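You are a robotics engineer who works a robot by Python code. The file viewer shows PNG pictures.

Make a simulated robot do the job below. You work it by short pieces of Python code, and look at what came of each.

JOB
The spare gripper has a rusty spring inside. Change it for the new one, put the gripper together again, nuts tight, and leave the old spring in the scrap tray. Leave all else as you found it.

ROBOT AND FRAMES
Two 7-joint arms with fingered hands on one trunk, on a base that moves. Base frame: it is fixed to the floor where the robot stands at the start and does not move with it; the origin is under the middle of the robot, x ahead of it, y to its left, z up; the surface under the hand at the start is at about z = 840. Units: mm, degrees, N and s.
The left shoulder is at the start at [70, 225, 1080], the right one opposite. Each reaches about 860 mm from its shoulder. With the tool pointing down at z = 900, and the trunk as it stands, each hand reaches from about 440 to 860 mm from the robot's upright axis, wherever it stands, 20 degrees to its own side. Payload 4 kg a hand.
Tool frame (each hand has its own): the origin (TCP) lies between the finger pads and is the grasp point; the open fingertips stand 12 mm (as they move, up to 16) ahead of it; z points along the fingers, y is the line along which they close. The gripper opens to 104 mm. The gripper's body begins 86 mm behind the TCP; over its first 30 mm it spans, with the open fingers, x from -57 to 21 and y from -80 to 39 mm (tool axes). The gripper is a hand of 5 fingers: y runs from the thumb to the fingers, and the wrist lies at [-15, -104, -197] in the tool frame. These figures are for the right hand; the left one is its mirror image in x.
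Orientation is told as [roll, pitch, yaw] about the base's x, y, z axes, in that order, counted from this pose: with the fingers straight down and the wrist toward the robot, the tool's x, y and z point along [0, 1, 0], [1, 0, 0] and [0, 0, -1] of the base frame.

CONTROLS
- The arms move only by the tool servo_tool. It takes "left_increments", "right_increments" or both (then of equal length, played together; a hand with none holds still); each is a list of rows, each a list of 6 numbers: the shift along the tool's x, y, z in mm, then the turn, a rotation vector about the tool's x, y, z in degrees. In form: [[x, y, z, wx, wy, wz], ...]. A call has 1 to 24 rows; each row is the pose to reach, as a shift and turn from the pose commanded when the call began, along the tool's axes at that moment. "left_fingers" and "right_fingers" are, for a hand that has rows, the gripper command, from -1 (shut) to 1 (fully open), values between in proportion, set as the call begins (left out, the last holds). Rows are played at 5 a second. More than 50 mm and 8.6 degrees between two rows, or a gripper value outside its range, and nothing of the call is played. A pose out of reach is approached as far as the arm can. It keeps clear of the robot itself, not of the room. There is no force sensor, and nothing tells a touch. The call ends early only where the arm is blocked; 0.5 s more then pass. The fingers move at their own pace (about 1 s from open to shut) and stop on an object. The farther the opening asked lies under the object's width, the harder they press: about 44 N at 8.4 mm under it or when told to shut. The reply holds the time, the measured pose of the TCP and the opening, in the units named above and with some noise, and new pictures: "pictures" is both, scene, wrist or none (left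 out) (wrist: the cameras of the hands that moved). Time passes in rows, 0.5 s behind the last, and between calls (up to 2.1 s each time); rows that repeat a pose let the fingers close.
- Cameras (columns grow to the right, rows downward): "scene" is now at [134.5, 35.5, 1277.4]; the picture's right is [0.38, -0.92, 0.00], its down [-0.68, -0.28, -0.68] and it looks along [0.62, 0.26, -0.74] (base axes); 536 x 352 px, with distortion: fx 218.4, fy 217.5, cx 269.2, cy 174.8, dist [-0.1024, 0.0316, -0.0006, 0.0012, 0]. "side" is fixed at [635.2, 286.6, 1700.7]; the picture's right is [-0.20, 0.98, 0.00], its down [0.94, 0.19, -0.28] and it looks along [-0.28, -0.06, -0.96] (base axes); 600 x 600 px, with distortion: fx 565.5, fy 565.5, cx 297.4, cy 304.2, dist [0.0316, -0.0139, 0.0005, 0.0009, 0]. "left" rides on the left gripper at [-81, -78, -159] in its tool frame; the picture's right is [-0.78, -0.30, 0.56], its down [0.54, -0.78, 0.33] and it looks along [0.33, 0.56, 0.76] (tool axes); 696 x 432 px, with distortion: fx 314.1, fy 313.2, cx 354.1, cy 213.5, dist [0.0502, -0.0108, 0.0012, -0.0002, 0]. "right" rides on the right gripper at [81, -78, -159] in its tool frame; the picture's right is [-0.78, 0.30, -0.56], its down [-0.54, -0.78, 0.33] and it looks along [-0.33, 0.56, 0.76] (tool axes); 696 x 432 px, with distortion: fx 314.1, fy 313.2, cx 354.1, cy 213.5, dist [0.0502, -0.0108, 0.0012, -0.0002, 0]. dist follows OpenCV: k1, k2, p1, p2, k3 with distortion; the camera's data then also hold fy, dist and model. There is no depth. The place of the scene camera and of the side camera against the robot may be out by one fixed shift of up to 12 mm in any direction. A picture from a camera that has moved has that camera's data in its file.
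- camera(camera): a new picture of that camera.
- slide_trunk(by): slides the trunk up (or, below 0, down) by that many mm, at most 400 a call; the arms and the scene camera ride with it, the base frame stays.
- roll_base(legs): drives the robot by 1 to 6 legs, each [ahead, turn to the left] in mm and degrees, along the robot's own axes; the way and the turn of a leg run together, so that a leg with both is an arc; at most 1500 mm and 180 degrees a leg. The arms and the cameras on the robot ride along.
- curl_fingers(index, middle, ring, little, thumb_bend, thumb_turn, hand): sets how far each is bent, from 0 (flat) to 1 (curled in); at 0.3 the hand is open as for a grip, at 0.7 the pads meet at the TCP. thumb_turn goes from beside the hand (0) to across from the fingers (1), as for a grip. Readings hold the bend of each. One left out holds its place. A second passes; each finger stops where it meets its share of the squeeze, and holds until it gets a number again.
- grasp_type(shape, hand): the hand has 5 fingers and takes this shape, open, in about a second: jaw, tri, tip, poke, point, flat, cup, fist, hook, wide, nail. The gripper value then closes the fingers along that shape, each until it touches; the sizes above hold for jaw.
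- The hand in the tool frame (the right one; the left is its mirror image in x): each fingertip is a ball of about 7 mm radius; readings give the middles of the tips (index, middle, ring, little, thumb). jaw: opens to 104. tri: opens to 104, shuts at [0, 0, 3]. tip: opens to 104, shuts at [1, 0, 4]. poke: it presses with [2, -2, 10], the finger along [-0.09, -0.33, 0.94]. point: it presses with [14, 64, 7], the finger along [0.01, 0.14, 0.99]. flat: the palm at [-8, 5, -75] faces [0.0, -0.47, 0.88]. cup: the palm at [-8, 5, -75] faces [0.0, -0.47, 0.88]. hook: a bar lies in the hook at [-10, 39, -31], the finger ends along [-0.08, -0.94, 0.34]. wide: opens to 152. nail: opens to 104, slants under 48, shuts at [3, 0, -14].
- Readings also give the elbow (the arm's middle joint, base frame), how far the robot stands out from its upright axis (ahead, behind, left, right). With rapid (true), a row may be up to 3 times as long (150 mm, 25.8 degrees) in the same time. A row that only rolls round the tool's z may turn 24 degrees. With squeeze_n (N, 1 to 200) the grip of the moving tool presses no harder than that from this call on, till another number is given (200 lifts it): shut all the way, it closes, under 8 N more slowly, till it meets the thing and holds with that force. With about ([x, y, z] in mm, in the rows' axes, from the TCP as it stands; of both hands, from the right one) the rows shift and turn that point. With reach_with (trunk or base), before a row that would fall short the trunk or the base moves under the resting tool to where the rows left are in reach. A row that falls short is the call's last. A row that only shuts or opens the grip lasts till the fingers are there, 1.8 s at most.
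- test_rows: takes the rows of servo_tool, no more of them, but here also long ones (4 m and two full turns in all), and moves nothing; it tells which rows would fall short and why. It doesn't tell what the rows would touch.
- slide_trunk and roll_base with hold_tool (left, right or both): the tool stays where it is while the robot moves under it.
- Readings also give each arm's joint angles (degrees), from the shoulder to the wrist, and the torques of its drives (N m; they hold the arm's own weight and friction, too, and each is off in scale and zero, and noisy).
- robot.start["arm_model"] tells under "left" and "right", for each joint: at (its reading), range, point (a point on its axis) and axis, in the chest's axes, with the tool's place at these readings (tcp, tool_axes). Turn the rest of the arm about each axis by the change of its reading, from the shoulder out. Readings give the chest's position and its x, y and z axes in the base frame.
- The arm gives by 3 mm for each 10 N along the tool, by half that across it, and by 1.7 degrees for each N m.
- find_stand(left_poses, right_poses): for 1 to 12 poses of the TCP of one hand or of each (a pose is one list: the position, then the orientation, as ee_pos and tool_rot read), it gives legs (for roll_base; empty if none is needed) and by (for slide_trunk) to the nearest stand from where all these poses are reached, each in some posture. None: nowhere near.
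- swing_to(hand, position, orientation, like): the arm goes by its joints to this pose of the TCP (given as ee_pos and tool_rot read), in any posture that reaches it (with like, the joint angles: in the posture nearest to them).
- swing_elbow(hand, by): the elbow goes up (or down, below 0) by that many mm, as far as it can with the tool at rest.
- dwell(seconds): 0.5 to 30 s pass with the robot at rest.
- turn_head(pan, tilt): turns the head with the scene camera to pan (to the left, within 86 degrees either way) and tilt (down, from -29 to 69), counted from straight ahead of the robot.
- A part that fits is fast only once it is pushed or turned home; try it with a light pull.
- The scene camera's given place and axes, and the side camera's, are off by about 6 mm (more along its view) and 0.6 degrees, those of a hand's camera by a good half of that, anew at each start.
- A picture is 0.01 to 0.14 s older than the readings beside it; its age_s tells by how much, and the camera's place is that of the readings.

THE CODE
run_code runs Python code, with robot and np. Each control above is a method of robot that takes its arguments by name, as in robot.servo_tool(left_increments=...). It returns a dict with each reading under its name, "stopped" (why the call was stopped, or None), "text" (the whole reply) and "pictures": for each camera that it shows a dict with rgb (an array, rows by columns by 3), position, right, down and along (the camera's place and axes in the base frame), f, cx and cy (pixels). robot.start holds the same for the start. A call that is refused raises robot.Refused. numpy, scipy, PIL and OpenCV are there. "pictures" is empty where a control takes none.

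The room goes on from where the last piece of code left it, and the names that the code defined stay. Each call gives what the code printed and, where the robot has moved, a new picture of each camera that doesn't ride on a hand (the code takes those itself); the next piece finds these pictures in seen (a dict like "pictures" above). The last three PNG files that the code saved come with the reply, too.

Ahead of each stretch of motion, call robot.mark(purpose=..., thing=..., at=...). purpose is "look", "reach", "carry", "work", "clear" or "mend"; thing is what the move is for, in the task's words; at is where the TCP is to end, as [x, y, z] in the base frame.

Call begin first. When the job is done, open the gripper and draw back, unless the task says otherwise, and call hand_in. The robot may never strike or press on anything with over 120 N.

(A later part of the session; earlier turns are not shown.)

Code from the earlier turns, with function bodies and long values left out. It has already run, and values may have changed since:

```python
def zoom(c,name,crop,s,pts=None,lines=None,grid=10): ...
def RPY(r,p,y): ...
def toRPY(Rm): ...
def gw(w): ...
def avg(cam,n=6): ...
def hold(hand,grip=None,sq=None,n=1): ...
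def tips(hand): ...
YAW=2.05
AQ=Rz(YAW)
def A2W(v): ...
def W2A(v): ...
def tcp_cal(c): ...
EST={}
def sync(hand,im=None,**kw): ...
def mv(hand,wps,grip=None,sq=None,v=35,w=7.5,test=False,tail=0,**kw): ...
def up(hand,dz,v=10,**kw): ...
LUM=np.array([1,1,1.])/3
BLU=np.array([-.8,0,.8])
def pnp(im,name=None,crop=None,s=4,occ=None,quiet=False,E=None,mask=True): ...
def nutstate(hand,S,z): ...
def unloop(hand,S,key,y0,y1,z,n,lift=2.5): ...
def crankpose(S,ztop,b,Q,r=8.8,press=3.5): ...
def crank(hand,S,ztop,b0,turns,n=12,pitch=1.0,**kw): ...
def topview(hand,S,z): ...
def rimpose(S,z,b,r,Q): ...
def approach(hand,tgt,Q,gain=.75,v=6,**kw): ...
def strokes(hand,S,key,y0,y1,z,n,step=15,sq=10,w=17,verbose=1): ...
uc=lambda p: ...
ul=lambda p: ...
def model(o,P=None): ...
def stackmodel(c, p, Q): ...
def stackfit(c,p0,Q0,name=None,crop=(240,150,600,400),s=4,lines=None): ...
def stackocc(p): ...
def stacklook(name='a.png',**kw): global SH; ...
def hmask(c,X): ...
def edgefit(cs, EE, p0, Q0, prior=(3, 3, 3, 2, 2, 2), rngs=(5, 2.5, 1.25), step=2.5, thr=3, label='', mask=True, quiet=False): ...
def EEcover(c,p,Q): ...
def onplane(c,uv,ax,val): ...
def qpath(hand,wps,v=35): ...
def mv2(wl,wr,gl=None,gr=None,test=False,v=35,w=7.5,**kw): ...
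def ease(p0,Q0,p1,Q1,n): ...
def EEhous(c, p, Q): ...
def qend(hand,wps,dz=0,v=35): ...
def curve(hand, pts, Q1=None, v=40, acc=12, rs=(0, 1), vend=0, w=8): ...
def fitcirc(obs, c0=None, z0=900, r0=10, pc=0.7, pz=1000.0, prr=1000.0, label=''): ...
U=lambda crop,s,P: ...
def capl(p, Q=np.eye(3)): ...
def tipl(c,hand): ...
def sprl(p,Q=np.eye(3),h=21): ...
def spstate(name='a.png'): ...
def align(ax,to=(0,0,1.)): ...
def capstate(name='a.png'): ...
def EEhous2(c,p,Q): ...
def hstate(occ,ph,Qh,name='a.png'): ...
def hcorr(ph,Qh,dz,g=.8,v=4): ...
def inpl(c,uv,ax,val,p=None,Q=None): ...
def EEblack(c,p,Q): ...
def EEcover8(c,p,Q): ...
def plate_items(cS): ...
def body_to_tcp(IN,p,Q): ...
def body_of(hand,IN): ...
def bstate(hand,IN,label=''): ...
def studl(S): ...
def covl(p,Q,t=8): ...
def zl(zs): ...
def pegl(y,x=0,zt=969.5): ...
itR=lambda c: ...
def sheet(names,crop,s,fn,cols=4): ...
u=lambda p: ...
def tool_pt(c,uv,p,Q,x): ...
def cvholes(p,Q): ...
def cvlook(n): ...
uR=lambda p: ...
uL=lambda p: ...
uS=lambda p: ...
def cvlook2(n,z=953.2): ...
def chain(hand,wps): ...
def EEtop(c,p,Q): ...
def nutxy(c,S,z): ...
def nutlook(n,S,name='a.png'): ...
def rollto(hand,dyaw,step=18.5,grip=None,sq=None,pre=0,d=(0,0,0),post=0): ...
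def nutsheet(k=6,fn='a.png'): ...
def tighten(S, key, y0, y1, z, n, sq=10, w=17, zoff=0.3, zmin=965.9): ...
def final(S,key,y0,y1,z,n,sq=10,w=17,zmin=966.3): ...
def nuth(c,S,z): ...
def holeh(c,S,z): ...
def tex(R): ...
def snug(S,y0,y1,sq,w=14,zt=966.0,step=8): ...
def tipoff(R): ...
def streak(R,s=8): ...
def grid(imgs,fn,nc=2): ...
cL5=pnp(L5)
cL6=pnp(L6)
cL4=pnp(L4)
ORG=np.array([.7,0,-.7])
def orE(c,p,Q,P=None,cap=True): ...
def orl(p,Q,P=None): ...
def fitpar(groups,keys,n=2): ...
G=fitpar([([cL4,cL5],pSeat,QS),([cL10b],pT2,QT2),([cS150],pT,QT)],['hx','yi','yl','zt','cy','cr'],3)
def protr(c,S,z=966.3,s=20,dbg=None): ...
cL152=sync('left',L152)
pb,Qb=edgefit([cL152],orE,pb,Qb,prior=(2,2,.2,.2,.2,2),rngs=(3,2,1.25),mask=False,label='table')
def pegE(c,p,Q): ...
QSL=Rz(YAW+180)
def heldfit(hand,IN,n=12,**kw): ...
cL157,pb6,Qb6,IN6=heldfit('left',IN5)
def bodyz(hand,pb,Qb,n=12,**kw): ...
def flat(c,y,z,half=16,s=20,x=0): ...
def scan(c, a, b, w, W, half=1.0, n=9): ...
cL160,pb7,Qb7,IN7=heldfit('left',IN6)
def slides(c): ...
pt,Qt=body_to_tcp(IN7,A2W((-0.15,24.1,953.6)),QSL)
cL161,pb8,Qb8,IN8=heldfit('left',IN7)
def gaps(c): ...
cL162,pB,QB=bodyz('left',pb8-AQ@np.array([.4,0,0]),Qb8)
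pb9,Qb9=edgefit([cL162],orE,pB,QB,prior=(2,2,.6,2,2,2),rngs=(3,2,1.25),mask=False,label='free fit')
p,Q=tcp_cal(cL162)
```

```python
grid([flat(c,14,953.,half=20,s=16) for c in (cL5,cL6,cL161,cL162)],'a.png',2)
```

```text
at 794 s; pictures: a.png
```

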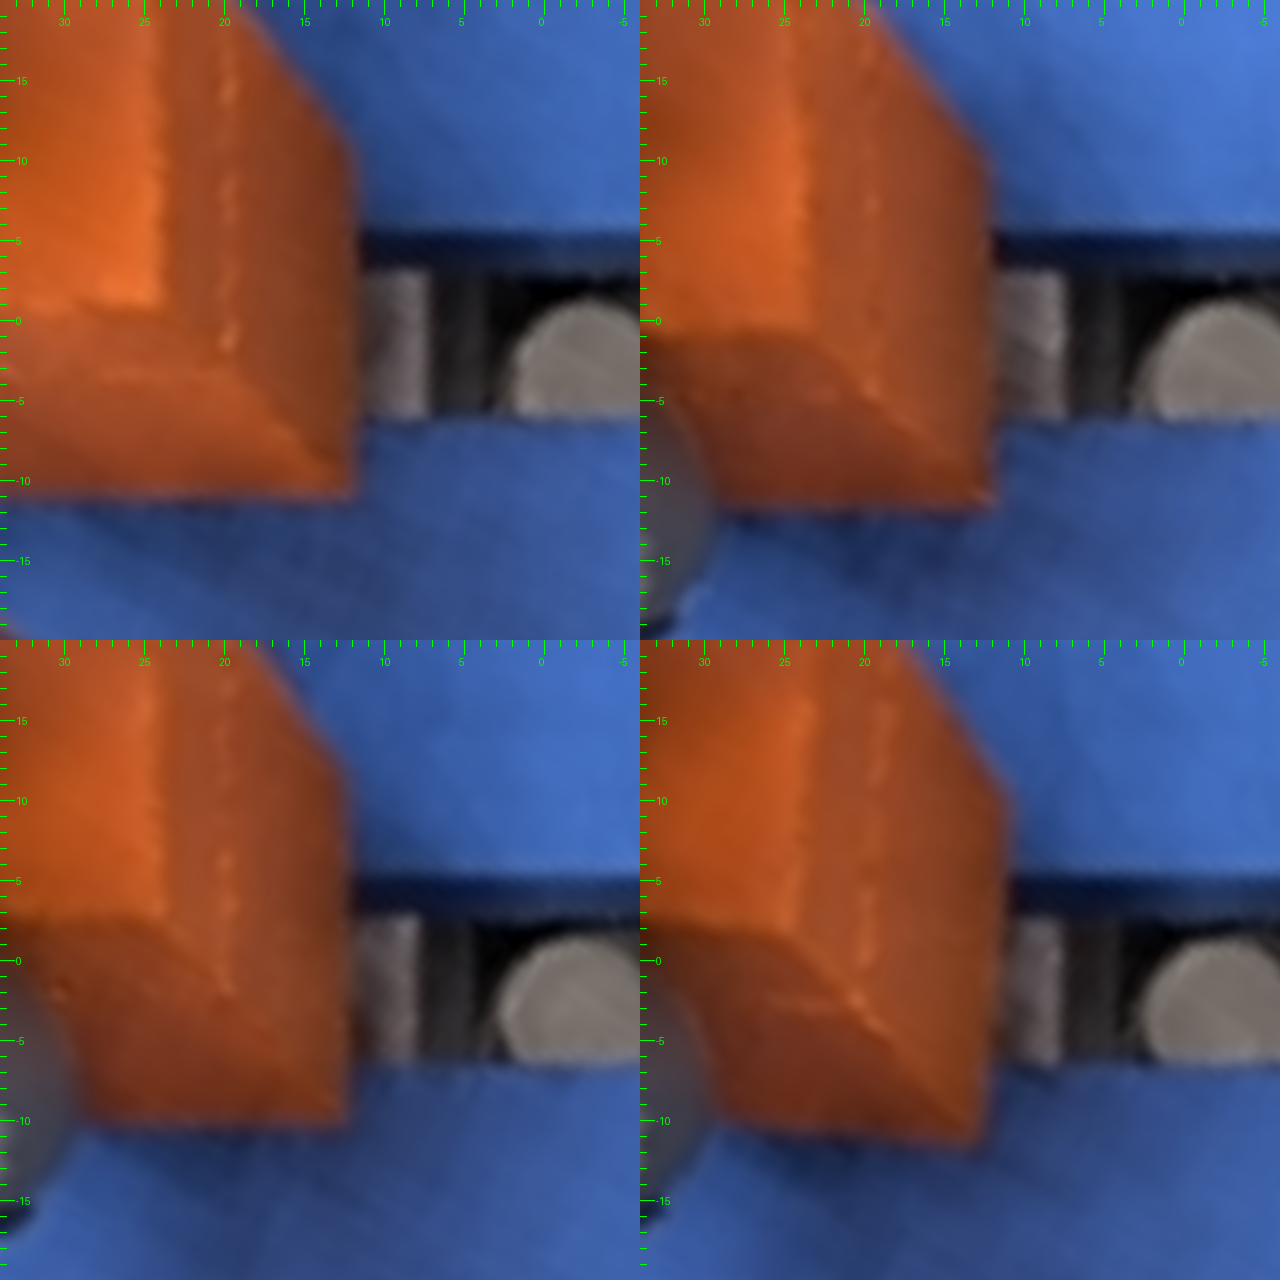

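```python
robot.mark(purpose='mend',thing='left orange finger',at=[507.3,336.4,977.6])
up('left',11,v=4,grip=-1,sq=10)
cL163=sync('left',avg('left',10));tips('left');gaps(cL163)
pb9,Qb9=edgefit([cL163],orE,pb9,Qb9,prior=(2,2,.6,2,2,2),rngs=(3,2,1.25),mask=False,label='eased')
hold('left',gw(31),n=2)
cL164=sync('left',avg('left',12));tips('left');gaps(cL164)
pb10,Qb10=edgefit([cL164],orE,pb9,Qb9,prior=(2,2,.6,2,2,2),rngs=(3,2,1.25),mask=False,label='open')
grid([flat(c,14,953.,half=20,s=16) for c in (cL163,cL164)]+[zoom(c,None,(290,200,450,360),4) for c in (cL163,cL164)],'a.png',2)
```

```text
left est [505.87 339.77 975.49] [ 0.52  0.04 -2.52] meas-est [ 0.59  4.31 -1.24] [-0.12 -0.07  0.48] w 15.5 t 795.2
pnp left n 229 / 238 med|res| 0.12 d [ 0.28  1.22  0.96 -0.02  0.09  0.03]
  sync left [506.22 344.26 974.21] [ 0.38  0.06 -2.01] asm [  0.87  32.77 974.21]
tips [[-7.3, 17.5, 4.1], [8.7, 11.0, 2.1], [26.3, -3.5, -65.4], [36.9, -4.4, -71.0], [2.3, -15.0, 3.0]] w 15.5 tq [14.78, -2.3, 9.47, 1.93, 0.76, 1.38, 0.16]
slide 9.28 inner-slide 2.58 front-slot -4.84
eased p [505.46 334.18 953.76] asm [ -0.25  22.73 953.76] rot [ -0.8    0.16 174.62] n 71 res 0.13 sd [0.25 0.2  0.51 0.39 0.35 0.72]
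pnp left n 230 / 238 med|res| 0.1 d [-0.32  0.23  0.05 -0.04  0.08  0.04]
  sync left [505.7  339.63 974.17] [ 0.29  0.28 -2.61] asm [  0.18  28.16 974.17]
tips [[-9.3, 21.8, 3.3], [8.0, 22.8, 3.7], [25.6, -5.9, -56.3], [37.0, -7.9, -63.6], [0.1, -22.7, 3.6]] w 30.7 tq [15.88, 0.54, 8.87, -0.45, -0.4, 0.69, 0.18]
slide 9.22 inner-slide 1.94 front-slot -4.66
open p [505.23 333.87 953.96] asm [ -0.49  22.42 953.96] rot [  0.27   0.32 177.3 ] n 75 res 0.12 sd [0.23 0.21 0.48 0.38 0.35 0.71]
at 797 s; pictures: scene, side, a.png
```

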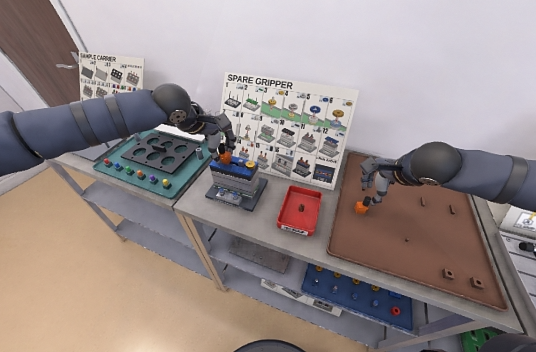

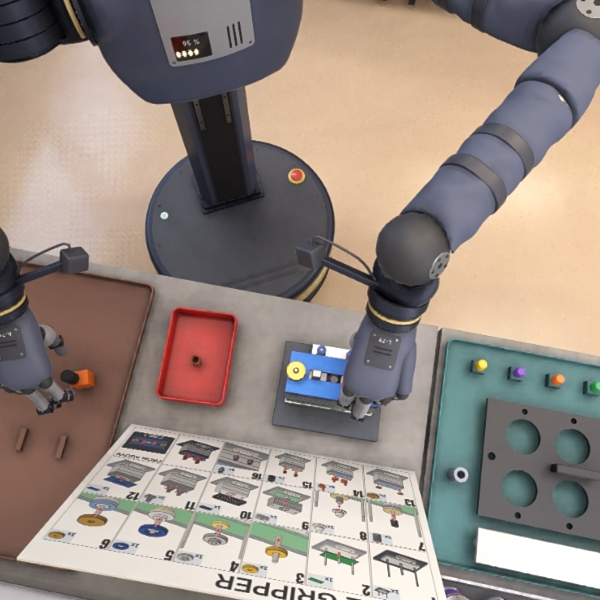

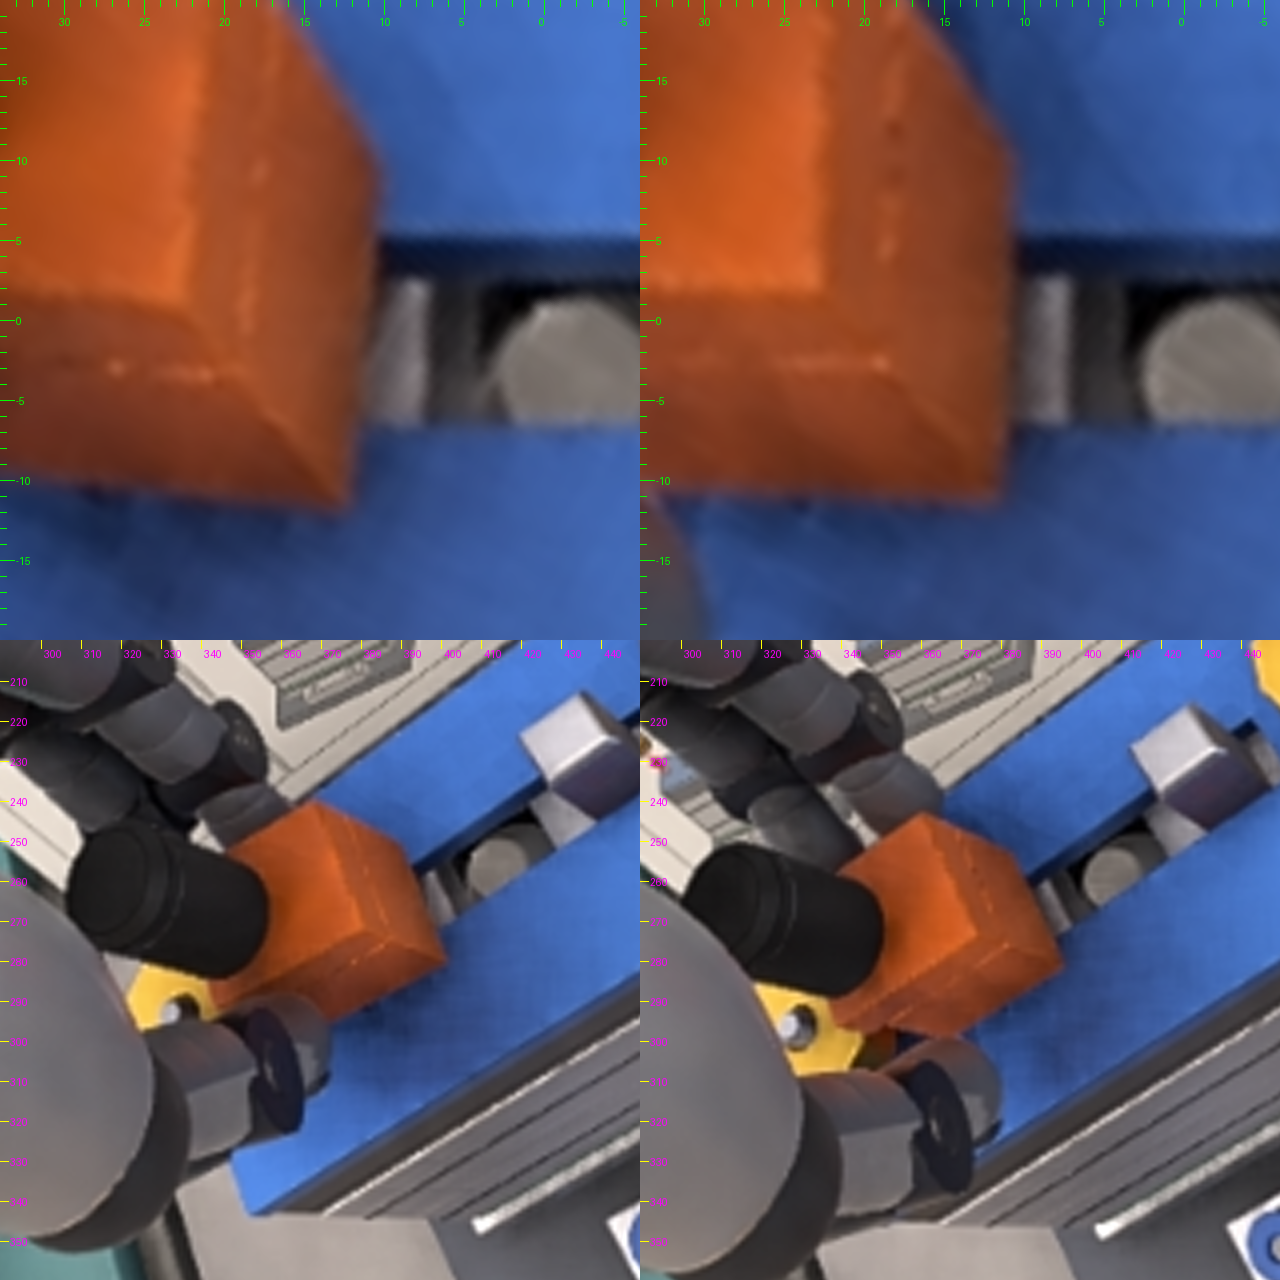

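```python
for nm,c,p0 in (('orig4',cL4,G[0][1]),('orig5',cL5,G[0][1]),('now',cL164,pb10),('table',cL152,pb)):
    edgefit([c],orE,p0,Qb10 if nm=='now' else QSL,prior=(3,3,4,.5,.5,2),rngs=(3,2,1.25),mask=False,label=nm)
p=EST['left'][0];t=A2W((1.6,24.0,977.8));t=p+.9*(t-p)
mv('left',[(t,RPY(0,0,YAW),3)])
cL165=sync('left',avg('left',8))
hold('left',-1,10,n=1);tips('left')
cL166=sync('left',avg('left',12));gaps(cL166)
pb11,Qb11=edgefit([cL166],orE,pb10,QSL,prior=(2,2,.6,2,2,3),rngs=(3,2,1.25),mask=False,label='gripped');p,Q=EST['left'];print('tcp in body',(p-pb11)@Qb11)
grid([flat(cL166,14,953.,half=20,s=16),zoom(cL166,None,(290,200,450,360),4,lines=orl(pb11,Qb11))],'a.png',2)
```

```text
orig4 p [504.94 334.8  953.97] asm [ -0.75  23.36 953.97] rot [ -0.01   0.14 179.88] n 70 res 0.08 sd [0.35 0.37 0.99 0.32 0.28 0.72]
orig5 p [505.49 335.17 952.64] asm [ -0.19  23.71 952.64] rot [   0.08    0.14 -179.99] n 72 res 0.07 sd [0.33 0.32 0.78 0.3  0.27 0.68]
now p [505.12 333.76 954.22] asm [ -0.61  22.32 954.22] rot [  0.23   0.3  177.63] n 75 res 0.1 sd [0.33 0.29 0.73 0.3  0.28 0.69]
table p [533.81 429.72 840.94] asm [ 31.47 117.2  840.94] rot [  0.1    0.06 179.14] n 59 res 0.07 sd [0.37 0.37 0.81 0.38 0.3  0.75]
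left est [507.11 335.93 977.44] [-0.    0.    2.03] meas-est [0.68 1.03 0.79] [ 0.15 -0.39  0.13] w 30.2 t 797.8
pnp left n 245 / 254 med|res| 0.1 d [-0.24  0.78  1.13 -0.02  0.08  0.01]
  sync left [507.22 336.66 978.85] [ 0.13 -0.31  2.17] asm [  1.6   25.14 978.85]
tips [[-8.6, 17.3, 4.0], [8.2, 15.4, 3.8], [25.5, -7.5, -61.2], [35.7, -7.5, -65.4], [0.4, -15.2, 2.7]] w 16.4 tq [15.94, 0.85, 9.09, -0.53, -0.35, 0.72, 0.14]
pnp left n 245 / 254 med|res| 0.12 d [-0.1   0.7   1.37 -0.02  0.08  0.02]
  sync left [507.67 336.4  978.9 ] [ 0.19 -0.27  2.14] asm [  2.03  24.86 978.9 ]
slide 9.00 inner-slide 1.88 front-slot -4.02
gripped p [505.57 333.64 954.18] asm [ -0.16  22.18 954.18] rot [   0.05   -1.44 -179.9 ] n 63 res 0.08 sd [0.26 0.24 0.51 0.39 0.37 0.75]
tcp in body [-1.58 -2.66 24.77]
at 799 s; pictures: scene, side, a.png
```

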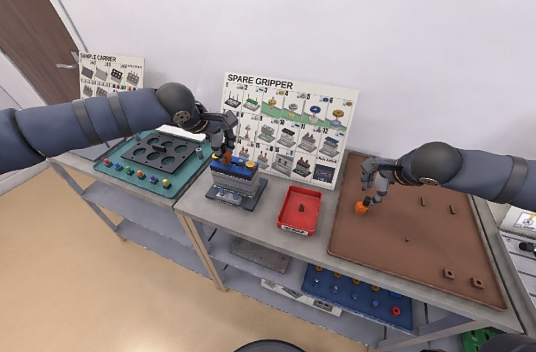

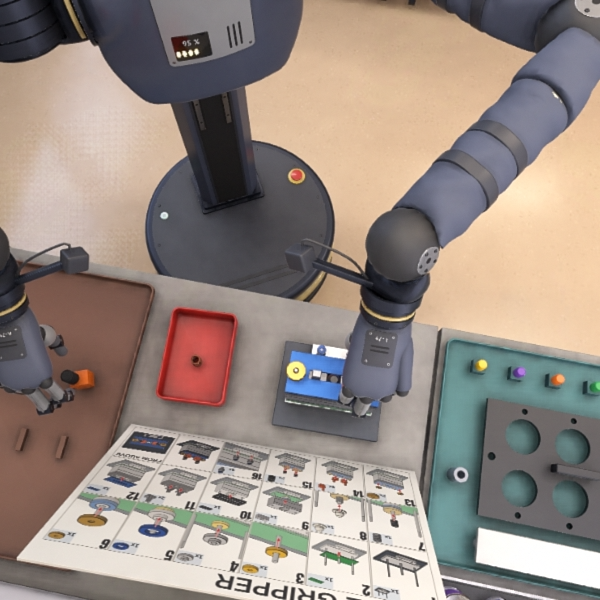

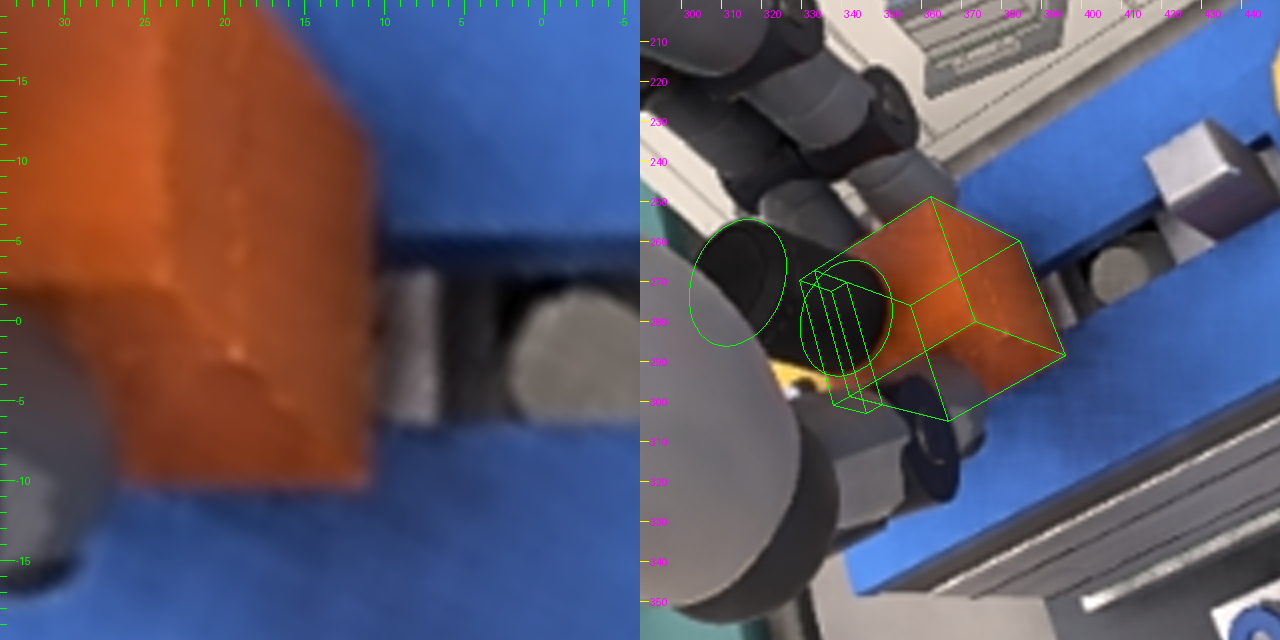

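```python
robot.mark(purpose='work',thing='left orange finger',at=[506.8,336.4,977.5])
p,Q=EST['left'];P_pre=(p.copy(),Q.copy())
mv('left',[(p+AQ@np.array([-1.0,0,-3]),Q,1.5),(p+AQ@np.array([-1.8,.2,-12.5]),Q,2.4)],grip=-1,sq=22)
cL167=pnp(avg('left',14),quiet=True);tips('left');gaps(cL167)
pb12,Qb12=edgefit([cL167],orE,pb11,Qb11,prior=(2,2,2,2,2,2),rngs=(3,2,1.25),mask=False,label='pressed');p,Q=tcp_cal(cL167);print('tcp',W2A(p),'tcp in body',(p-pb12)@Qb12)
grid([flat(cL167,14,953.,half=20,s=16),zoom(cL167,None,(290,200,450,360),4,lines=orl(pb12,Qb12))],'a.png',2)
```

```text
left est [505.86 336.53 966.4 ] [ 0.19 -0.27  2.14] meas-est [ 0.45  0.63 10.21] [ 0.21 -0.93  0.05] w 15.9 t 801.2
tips [[-9.2, 15.4, 4.2], [7.6, 15.5, 2.1], [24.7, -4.9, -65.5], [37.0, -6.0, -70.4], [-0.1, -15.5, 3.9]] w 15.9 tq [6.48, -1.13, 1.27, 1.9, 0.91, -1.06, -0.06]
slide 8.88 inner-slide 2.16 front-slot -4.56
pressed p [505.06 333.54 954.28] asm [ -0.68  22.1  954.28] rot [ -0.05  -0.18 178.85] n 61 res 0.06 sd [0.39 0.35 0.84 0.41 0.39 0.75]
tcp [  0.83  24.45 976.77] tcp in body [-1.38 -2.4  22.49]
at 801 s; pictures: scene, side, a.png
```

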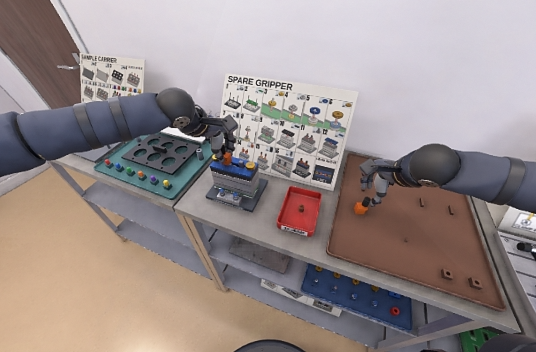

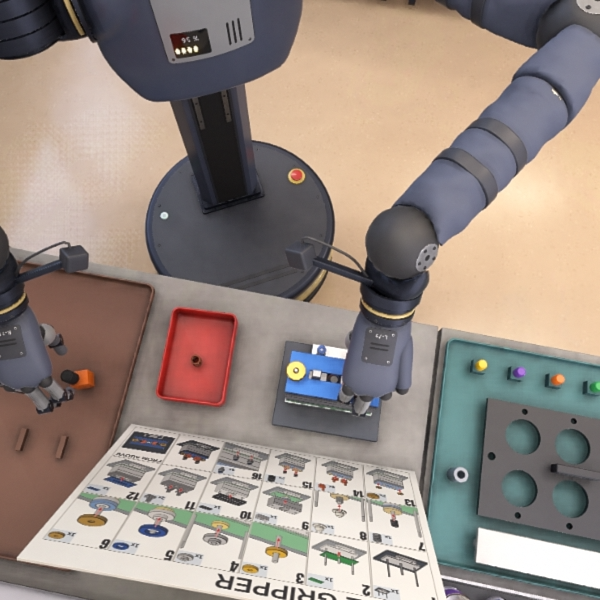

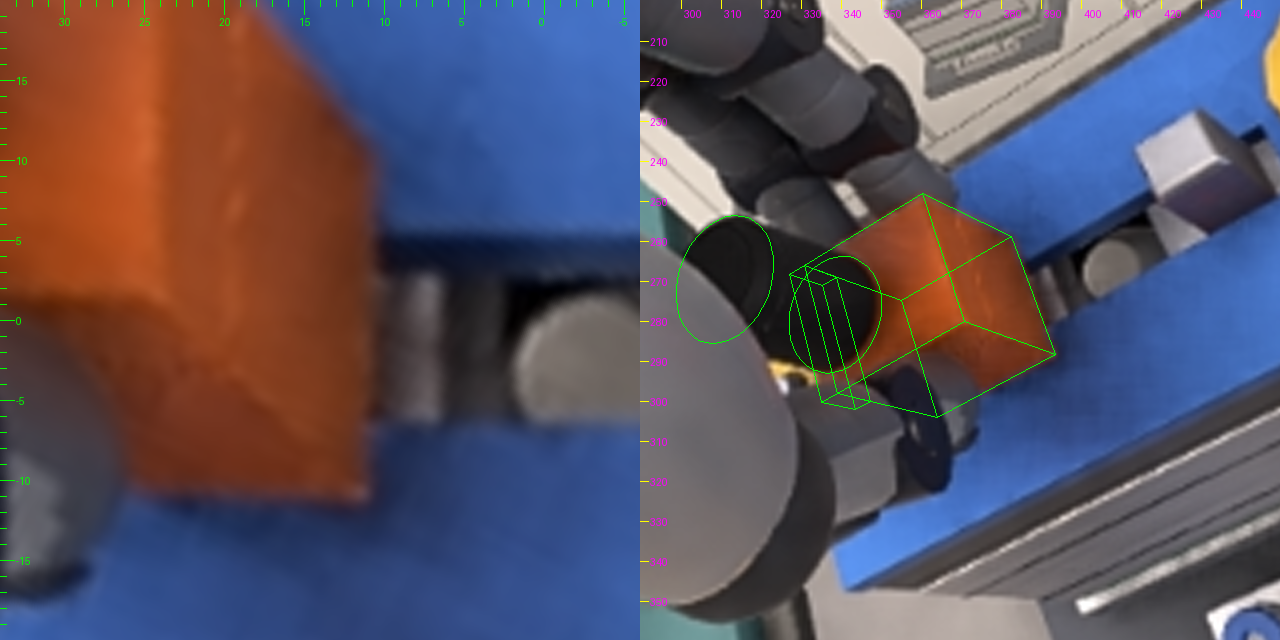

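```python
p,Q=EST['left']
mv('left',[(p+AQ@np.array([.9,-.3,10.6]),Q,4)],grip=-1,sq=3,tail=2)
cL168=pnp(avg('left',14),quiet=True);tips('left');gaps(cL168)
pb13,Qb13=edgefit([cL168],orE,pb12,Qb12,prior=(2,2,2,2,2,2),rngs=(3,2,1.25),mask=False,label='eased');p,Q=tcp_cal(cL168);print('tcp',W2A(p),'tcp in body',(p-pb13)@Qb13)
```

```text
left est [506.77 336.27 977.  ] [ 0.19 -0.27  2.14] meas-est [0.67 0.15 0.78] [ 0.13 -0.24 -0.05] w 16.8 t 802.7
tips [[-9.4, 15.7, 4.2], [7.2, 16.2, 3.1], [24.3, -6.4, -62.2], [35.5, -7.4, -68.0], [0.0, -17.2, 3.8]] w 16.8 tq [14.07, -0.21, 7.21, 0.21, -0.1, 0.18, 0.11]
slide 8.98 inner-slide 1.98 front-slot -5.00
eased p [504.74 333.57 954.28] asm [ -0.99  22.14 954.28] rot [  0.12  -0.   178.89] n 63 res 0.06 sd [0.38 0.36 0.89 0.43 0.36 0.73]
tcp [  0.81  24.51 977.89] tcp in body [-1.75 -2.36 23.62]
at 803 s; pictures: scene, side
```

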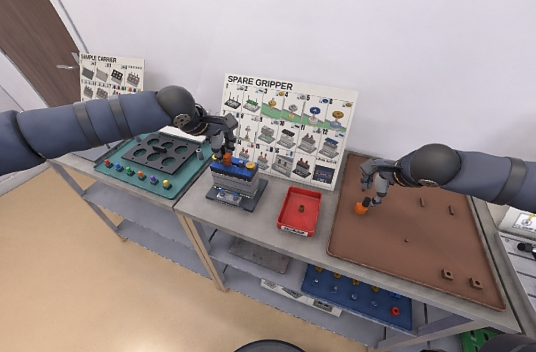

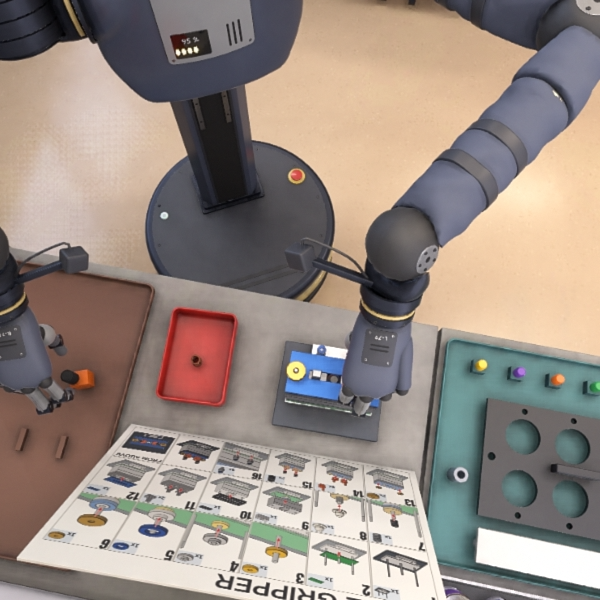

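```python
def chk(hand,pb,Qb,label='',**kw):
    c=pnp(avg(hand,16),quiet=True,**kw);tips(hand)
    if hand=='left': gaps(c)
    pb2,Qb2=edgefit([c],orE,pb,Qb,prior=(.3,.3,3,2,2,2),rngs=(3,2,1.25),mask=False,label=label);p,Q=tcp_cal(c);print('tcp',W2A(p),'tcp in body',(p-pb2)@Qb2);return c,pb2,Qb2
p,Q=EST['left']
mv('left',[(p+AQ@np.array([.1,0,3.0]),Q,1.5)])
cL169,pb14,Qb14=chk('left',pb13,Qb13,'pull')
```

```text
left est [506.87 336.27 980.  ] [ 0.19 -0.27  2.14] meas-est [ 0.34 -0.21 -2.2 ] [ 0.    0.02 -0.06] w 16.5 t 803.5
tips [[-9.4, 15.7, 4.2], [7.2, 16.2, 3.1], [25.5, -6.6, -60.8], [37.3, -7.2, -67.2], [0.0, -17.2, 3.8]] w 16.5 tq [15.58, -0.61, 8.73, -0.74, -0.27, 0.52, 0.09]
slide 9.12 inner-slide 1.92 front-slot -5.02
pull p [504.74 333.67 954.26] asm [ -0.99  22.24 954.26] rot [  0.17  -0.09 179.14] n 64 res 0.07 sd [0.21 0.2  0.54 0.41 0.37 0.73]
tcp [  1.    24.78 978.2 ] tcp in body [-1.91 -2.5  23.95]
at 804 s; pictures: scene, side
```

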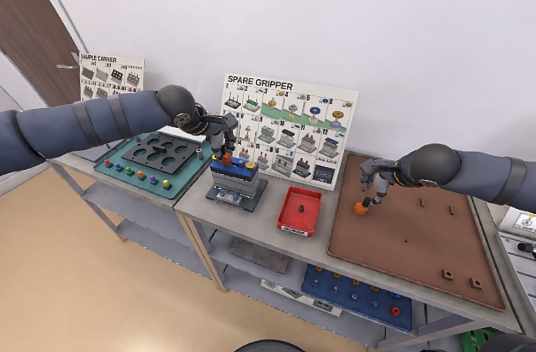

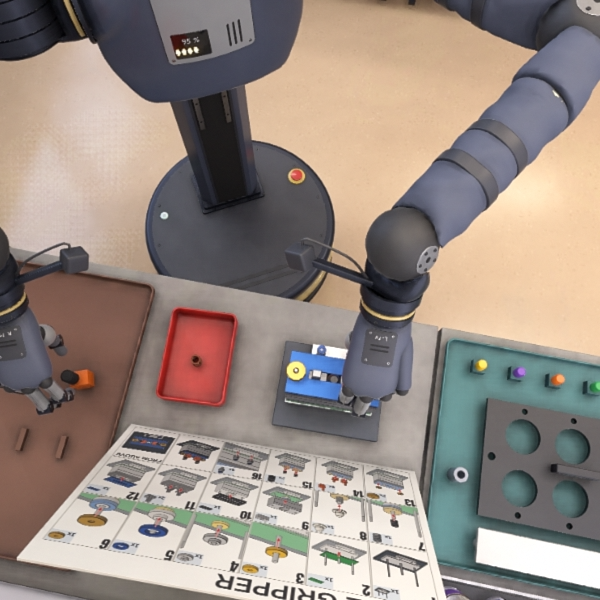

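```python
up('left',1.8,v=1.0)
cL170,pb15,Qb15=chk('left',pb14,Qb14,'pull')
```

```text
left est [506.87 336.27 981.8 ] [ 0.19 -0.27  2.14] meas-est [ 0.15 -0.01 -1.39] [ 0.03 -0.03 -0.06] w 17.2 t 804.3
tips [[-9.4, 15.7, 4.2], [7.2, 16.2, 3.1], [25.5, -6.6, -60.8], [37.3, -7.2, -67.2], [0.0, -17.2, 3.8]] w 17.2 tq [16.21, -0.54, 9.42, -0.53, -0.33, 0.68, 0.17]
slide 9.04 inner-slide 2.60 front-slot -3.42
pull p [505.18 333.32 957.04] asm [ -0.56  21.87 957.04] rot [  1.05   0.78 179.43] n 65 res 0.13 sd [0.21 0.2  0.54 0.43 0.38 0.74]
tcp [  1.27  24.91 980.78] tcp in body [-2.13 -2.63 23.77]
at 804 s; pictures: scene, side
```

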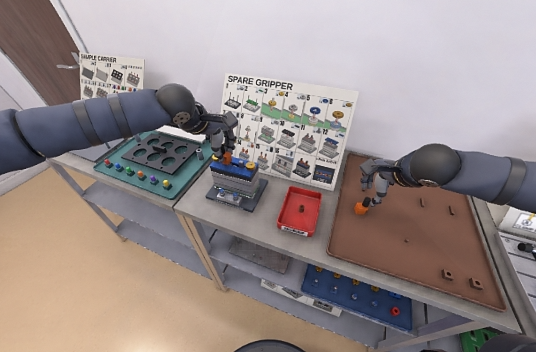

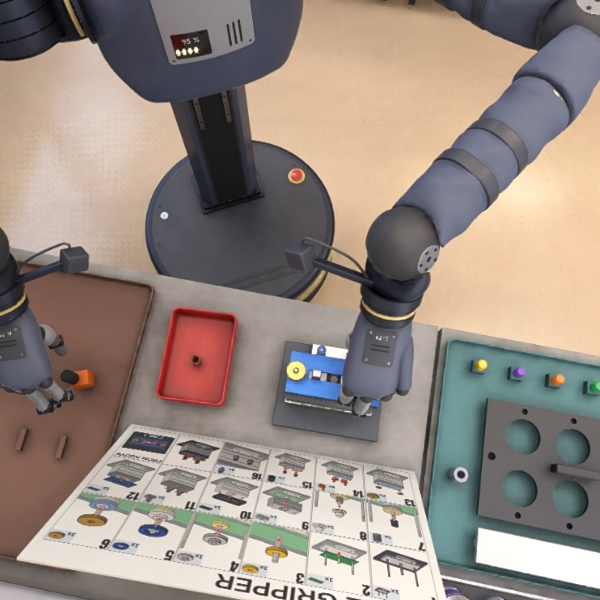

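```python
ii=[]
for nm in ('R3','R4','R5','R5b','R6','R7','R8'):
    c=pnp(globals()[nm],quiet=True);p,Q=tcp_cal(c);print(nm,'tcp',W2A(p),toRPY(Q))
    try:
        pq,Qq=edgefit([c],orE,A2W((0,-24.3,953.5+(5 if nm=='R8' else 0))),AQ,prior=(2,2,1.5,3,3,4),rngs=(5,3,2,1.25),mask=False,label=nm)
        print('   tcp in body',(p-pq)@Qq)
    except Exception as e: print(e)
    if nm!='R5b': ii.append(flat(c,-14,953.,half=20,s=11))
grid(ii,'a.png',3)
```

```text
R3 tcp [  3.58 -27.32 998.48] [-0.45 -0.13  1.94]
R3 p [507.   288.06 953.96] asm [ -0.35 -23.43 953.96] rot [-0.74 -0.51 -0.17] n 72 res 0.12 sd [0.33 0.31 0.91 0.4  0.35 0.73]
   tcp in body [ 4.34 -4.46 44.44]
R4 tcp [  3.01 -24.41 965.  ] [0.25 0.23 1.98]
R4 p [506.88 288.05 954.36] asm [ -0.46 -23.43 954.36] rot [-0.76 -0.72 -0.5 ] n 63 res 0.13 sd [0.34 0.32 0.79 0.39 0.39 0.72]
   tcp in body [ 3.62 -1.09 10.59]
R5 tcp [  2.33 -24.25 966.68] [0.14 0.21 1.89]
R5 p [507.17 287.54 953.94] asm [ -0.2  -23.94 953.94] rot [-1.23 -0.05  2.94] n 49 res 0.25 sd [0.56 0.43 1.06 0.53 0.62 1.09]
   tcp in body [ 2.52 -0.71 12.72]
R5b tcp [  2.33 -24.25 966.67] [0.14 0.21 1.89]
R5b p [507.13 287.51 953.9 ] asm [ -0.23 -23.98 953.9 ] rot [-1.33  0.01  2.67] n 50 res 0.26 sd [0.57 0.43 1.07 0.53 0.63 1.11]
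   tcp in body [ 2.54 -0.69 12.76]
R6 tcp [  1.38 -24.42 966.52] [0.24 0.08 1.97]
R6 p [507.88 286.8  954.81] asm [  0.5  -24.71 954.81] rot [ 0.26  2.51 -1.46] n 43 res 0.23 sd [0.58 0.43 1.03 0.54 0.64 1.17]
   tcp in body [ 0.36  0.36 11.74]
R7 tcp [  1.21 -24.25 966.51] [0.19 0.08 1.89]
R7 p [507.5  287.1  954.62] asm [  0.12 -24.4  954.62] rot [-0.23  1.47  2.87] n 47 res 0.2 sd [0.54 0.45 1.09 0.51 0.59 1.1 ]
   tcp in body [ 0.8   0.05 11.91]
R8 tcp [  1.48 -24.21 970.7 ] [-0.05  0.29  1.97]
R8 p [507.08 287.6  959.21] asm [ -0.28 -23.89 959.21] rot [-0.5   1.76  1.18] n 45 res 0.27 sd [0.52 0.44 1.03 0.66 0.6  1.31]
   tcp in body [ 1.4  -0.46 11.53]
at 804 s; pictures: a.png
```

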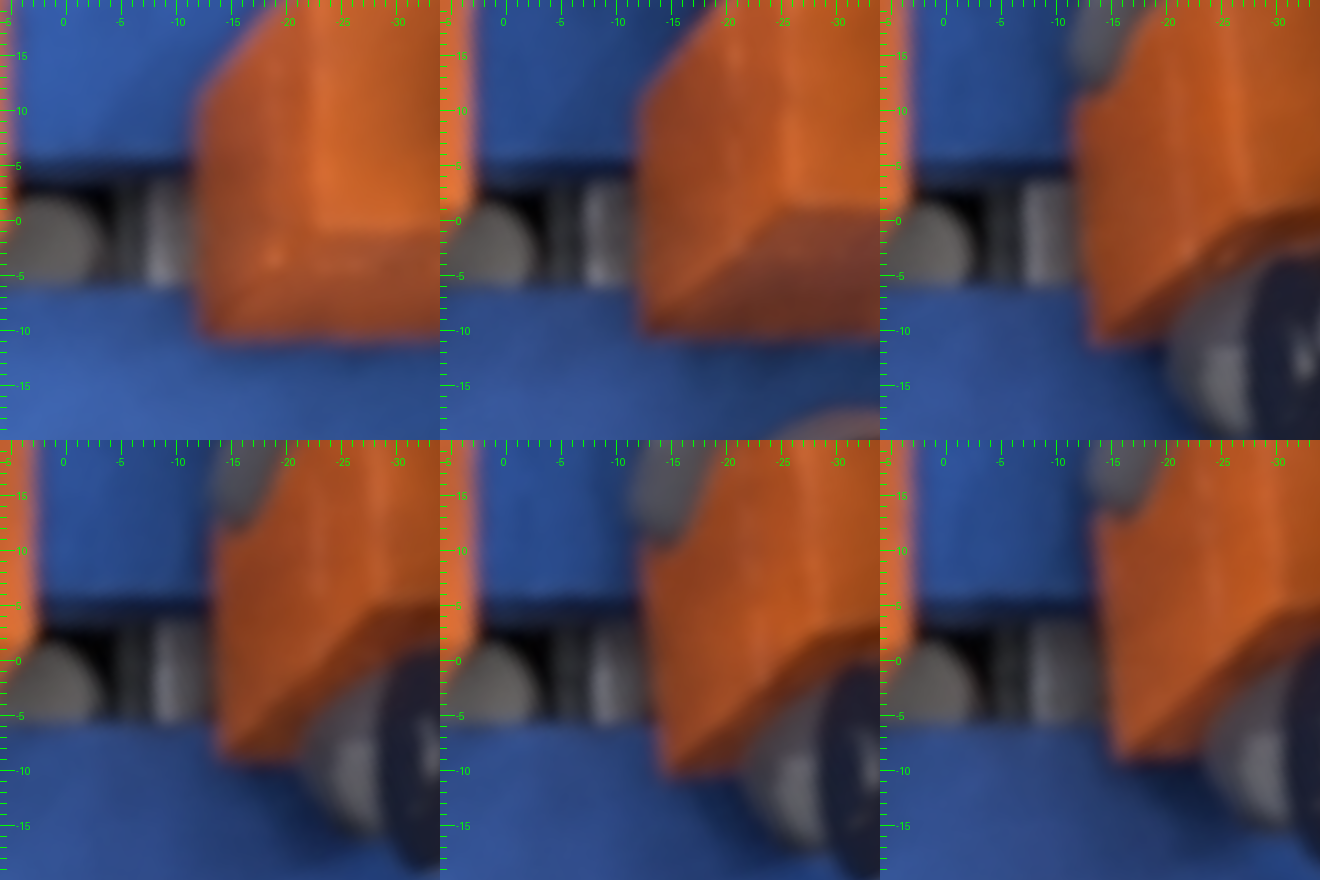

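```python
robot.mark(purpose='mend',thing='left orange finger',at=[507,336.4,996.5])
p,Q=tcp_cal(cL170);EST['left']=(p,Q);IN9=(Q.T@(pb15-p),Q.T@Qb15)
up('left',16,v=5.5,grip=-1,sq=10)
cL171,pb16,Qb16,IN10=heldfit('left',IN9);print(slides(cL171))
grid([zoom(cL171,None,(290,200,460,370),4,lines=orl(pb16,Qb16)+pegl(22.7,0)),zoom(cL171,None,(290,200,460,370),4)],'a.png')
```

```text
left est [506.91 336.42 996.78] [ 0.19 -0.22  2.12] meas-est [ 0.13 -1.29 -0.4 ] [ 0.05 -0.01 -0.05] w 16.5 t 805.3
pnp left n 250 / 259 med|res| 0.11 d [0.35 1.62 1.65 0.   0.06 0.02]
  sync left [506.91 335.72 997.74] [ 0.25 -0.17  2.1 ] asm [  1.25  24.21 997.74]
held p [504.86 333.51 973.94] asm [ -0.87  22.08 973.94] rot [ -0.88  -1.62 179.55] n 60 res 0.09 sd [0.25 0.24 0.51 0.43 0.4  0.75]
tcp in body [-1.44 -2.51 23.81]
tips [[-9.4, 15.7, 4.2], [9.4, 16.2, 3.5], [26.2, -3.4, -64.6], [37.1, -6.6, -69.9], [0.3, -15.7, 3.2]] w 16.5 tq [16.27, -0.12, 9.17, -0.99, -0.34, 0.61, 0.12]
(np.float64(8.88), np.float64(-10.78))
at 805 s; pictures: scene, side, a.png
```

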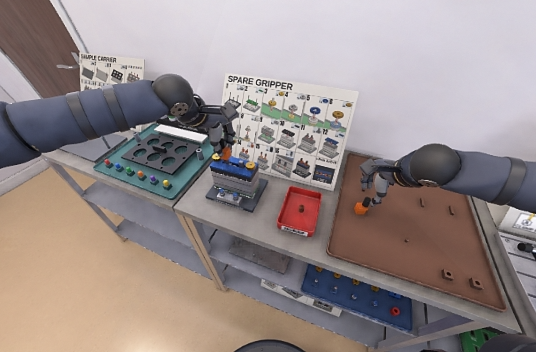

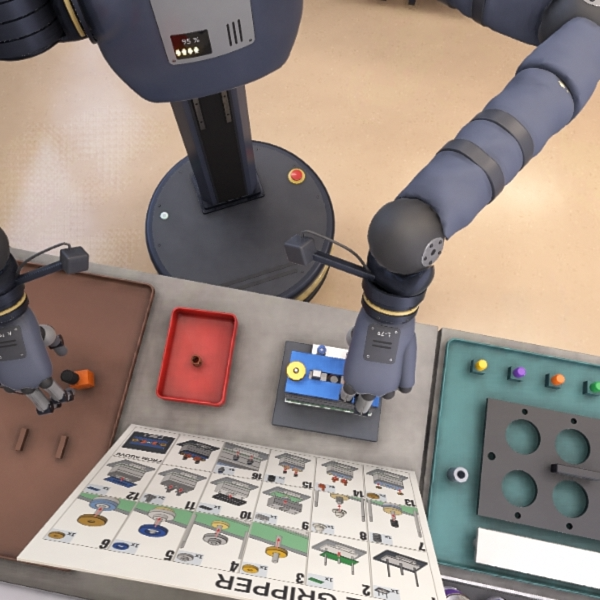

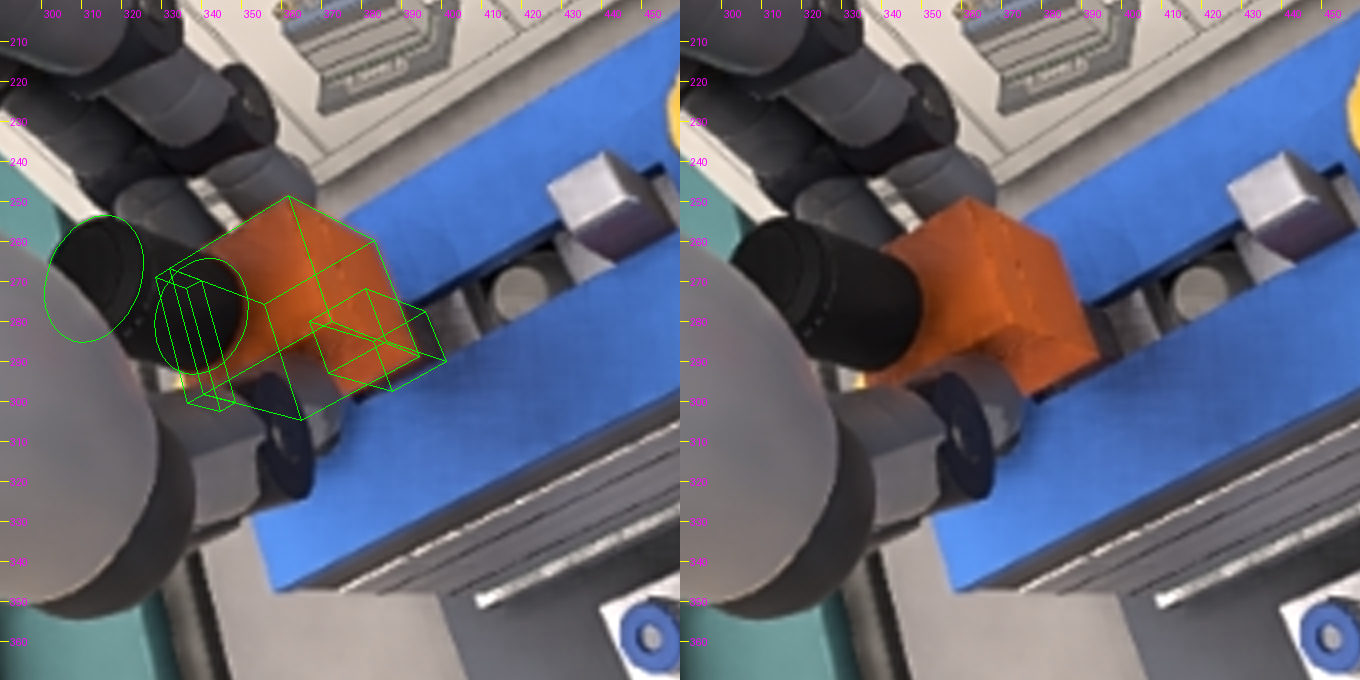

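```python
robot.mark(purpose='work',thing='left orange finger',at=[506.5,336.5,977])
pt,Qt=body_to_tcp(IN10,A2W((-0.65,22.9,953.6)),QSL);print(pt,toRPY(Qt))
mv('left',[(pt+[0,0,18],Qt,3),(pt+[0,0,13],Qt,2.5),(pt,Qt,4.4)])
cL172,pb17,Qb17,IN11=heldfit('left',IN10);gaps(cL172)
```

```text
[506.4  336.91 977.41] [-0.64 -1.78  2.58]
left est [506.4  336.91 977.41] [-0.64 -1.78  2.58] meas-est [1.08 0.42 0.24] [-0.3  -0.07  0.07] w 16.5 t 806.8
pnp left n 243 / 252 med|res| 0.12 d [-1.08  0.26  1.16 -0.03  0.09 -0.  ]
  sync left [506.62 336.82 978.11] [-0.96 -1.76  2.65] asm [  1.    25.32 978.11]
held p [505.45 334.27 954.28] asm [ -0.26  22.82 954.28] rot [   0.14    0.02 -179.86] n 63 res 0.07 sd [0.27 0.23 0.5  0.4  0.39 0.78]
tcp in body [-1.28 -2.44 23.83]
tips [[-9.4, 15.7, 4.2], [9.4, 16.2, 3.5], [26.2, -3.4, -64.6], [37.1, -6.6, -69.9], [0.3, -15.7, 3.2]] w 16.5 tq [14.87, 0.65, 8.79, -0.33, -0.55, 0.37, 0.08]
slide 9.26 inner-slide 2.22 front-slot -4.02
at 807 s; pictures: scene, side
```

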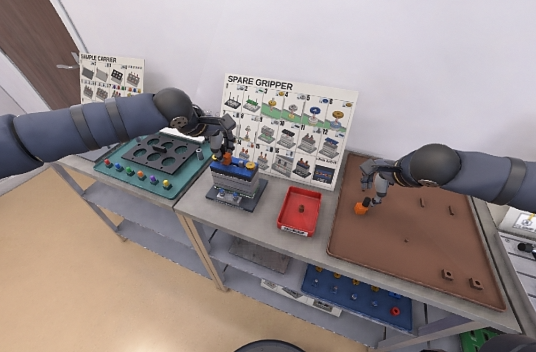

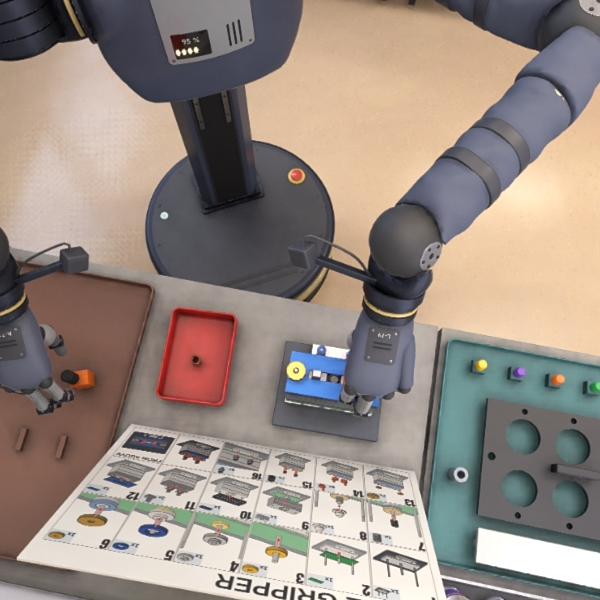

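```python
p,Q=EST['left'];P_pre=(p.copy(),Q.copy())
mv('left',[(p+AQ@np.array([-.7,0,-3]),Q,1.5),(p+AQ@np.array([-1.5,0,-13.5]),Q,2.7)],grip=-1,sq=24)
cL173,pb18,Qb18=chk('left',pb17-AQ@np.array([.3,0,0]),Qb17,'pressed')
p,Q=EST['left']
mv('left',[(p+AQ@np.array([.8,0,11]),Q,4)],grip=-1,sq=12)
cL174,pb19,Qb19=chk('left',pb18,Qb18,'eased')
hold('left',gw(28),n=2)
cL175,pb20,Qb20=chk('left',pb19,Qb19,'open')
grid([flat(c,14,953.,half=20,s=11) for c in (cL5,cL172,cL173,cL174,cL175)],'a.png',3)
```

```text
left est [505.12 336.76 964.61] [-0.96 -1.76  2.65] meas-est [ 0.54  1.18 11.85] [ 0.15 -0.86 -0.  ] w 15.5 t 808.3
tips [[-9.4, 15.7, 4.2], [9.4, 16.2, 3.5], [23.8, -4.9, -65.8], [37.1, -5.9, -70.7], [1.5, -14.9, 3.0]] w 15.5 tq [5.53, -0.35, 0.17, 1.34, 0.65, -0.96, 0.02]
slide 9.80 inner-slide 2.20 front-slot -4.98
pressed p [504.75 334.75 953.97] asm [ -0.95  23.32 953.97] rot [  0.24   0.21 179.74] n 62 res 0.1 sd [0.22 0.19 0.51 0.4  0.4  0.74]
tcp [ -0.46  25.75 976.22] tcp in body [-0.55 -2.34 22.25]
left est [505.92 336.79 975.61] [-0.96 -1.76  2.65] meas-est [0.52 0.8  1.6 ] [ 0.2  -0.2  -0.11] w 16.0 t 809.4
tips [[-9.4, 15.7, 4.2], [7.8, 16.1, 3.6], [23.8, -4.9, -65.8], [37.1, -5.9, -70.7], [1.7, -16.2, 3.6]] w 16.0 tq [13.0, -0.88, 6.13, 0.39, -0.06, 0.2, 0.13]
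slide 9.56 inner-slide 2.34 front-slot -4.98
eased p [504.76 334.68 953.98] asm [ -0.93  23.25 953.98] rot [  0.1   -0.1  179.68] n 61 res 0.08 sd [0.22 0.19 0.52 0.4  0.39 0.73]
tcp [  0.38  25.66 977.23] tcp in body [-1.26 -2.38 23.26]
tips [[-8.7, 20.5, 3.7], [8.7, 20.8, 3.9], [24.2, -8.2, -57.2], [36.3, -8.7, -61.5], [-0.3, -22.5, 3.1]] w 27.8 tq [16.47, 0.11, 9.44, -0.42, -0.48, 0.67, 0.14]
slide 9.66 inner-slide 2.32 front-slot -4.96
open p [504.71 334.72 954.28] asm [ -0.98  23.29 954.28] rot [ -0.03   0.33 179.58] n 63 res 0.09 sd [0.22 0.19 0.52 0.4  0.4  0.74]
tcp [  0.06  25.48 973.74] tcp in body [-1.13 -2.2  19.45]
at 811 s; pictures: scene, side, a.png
```

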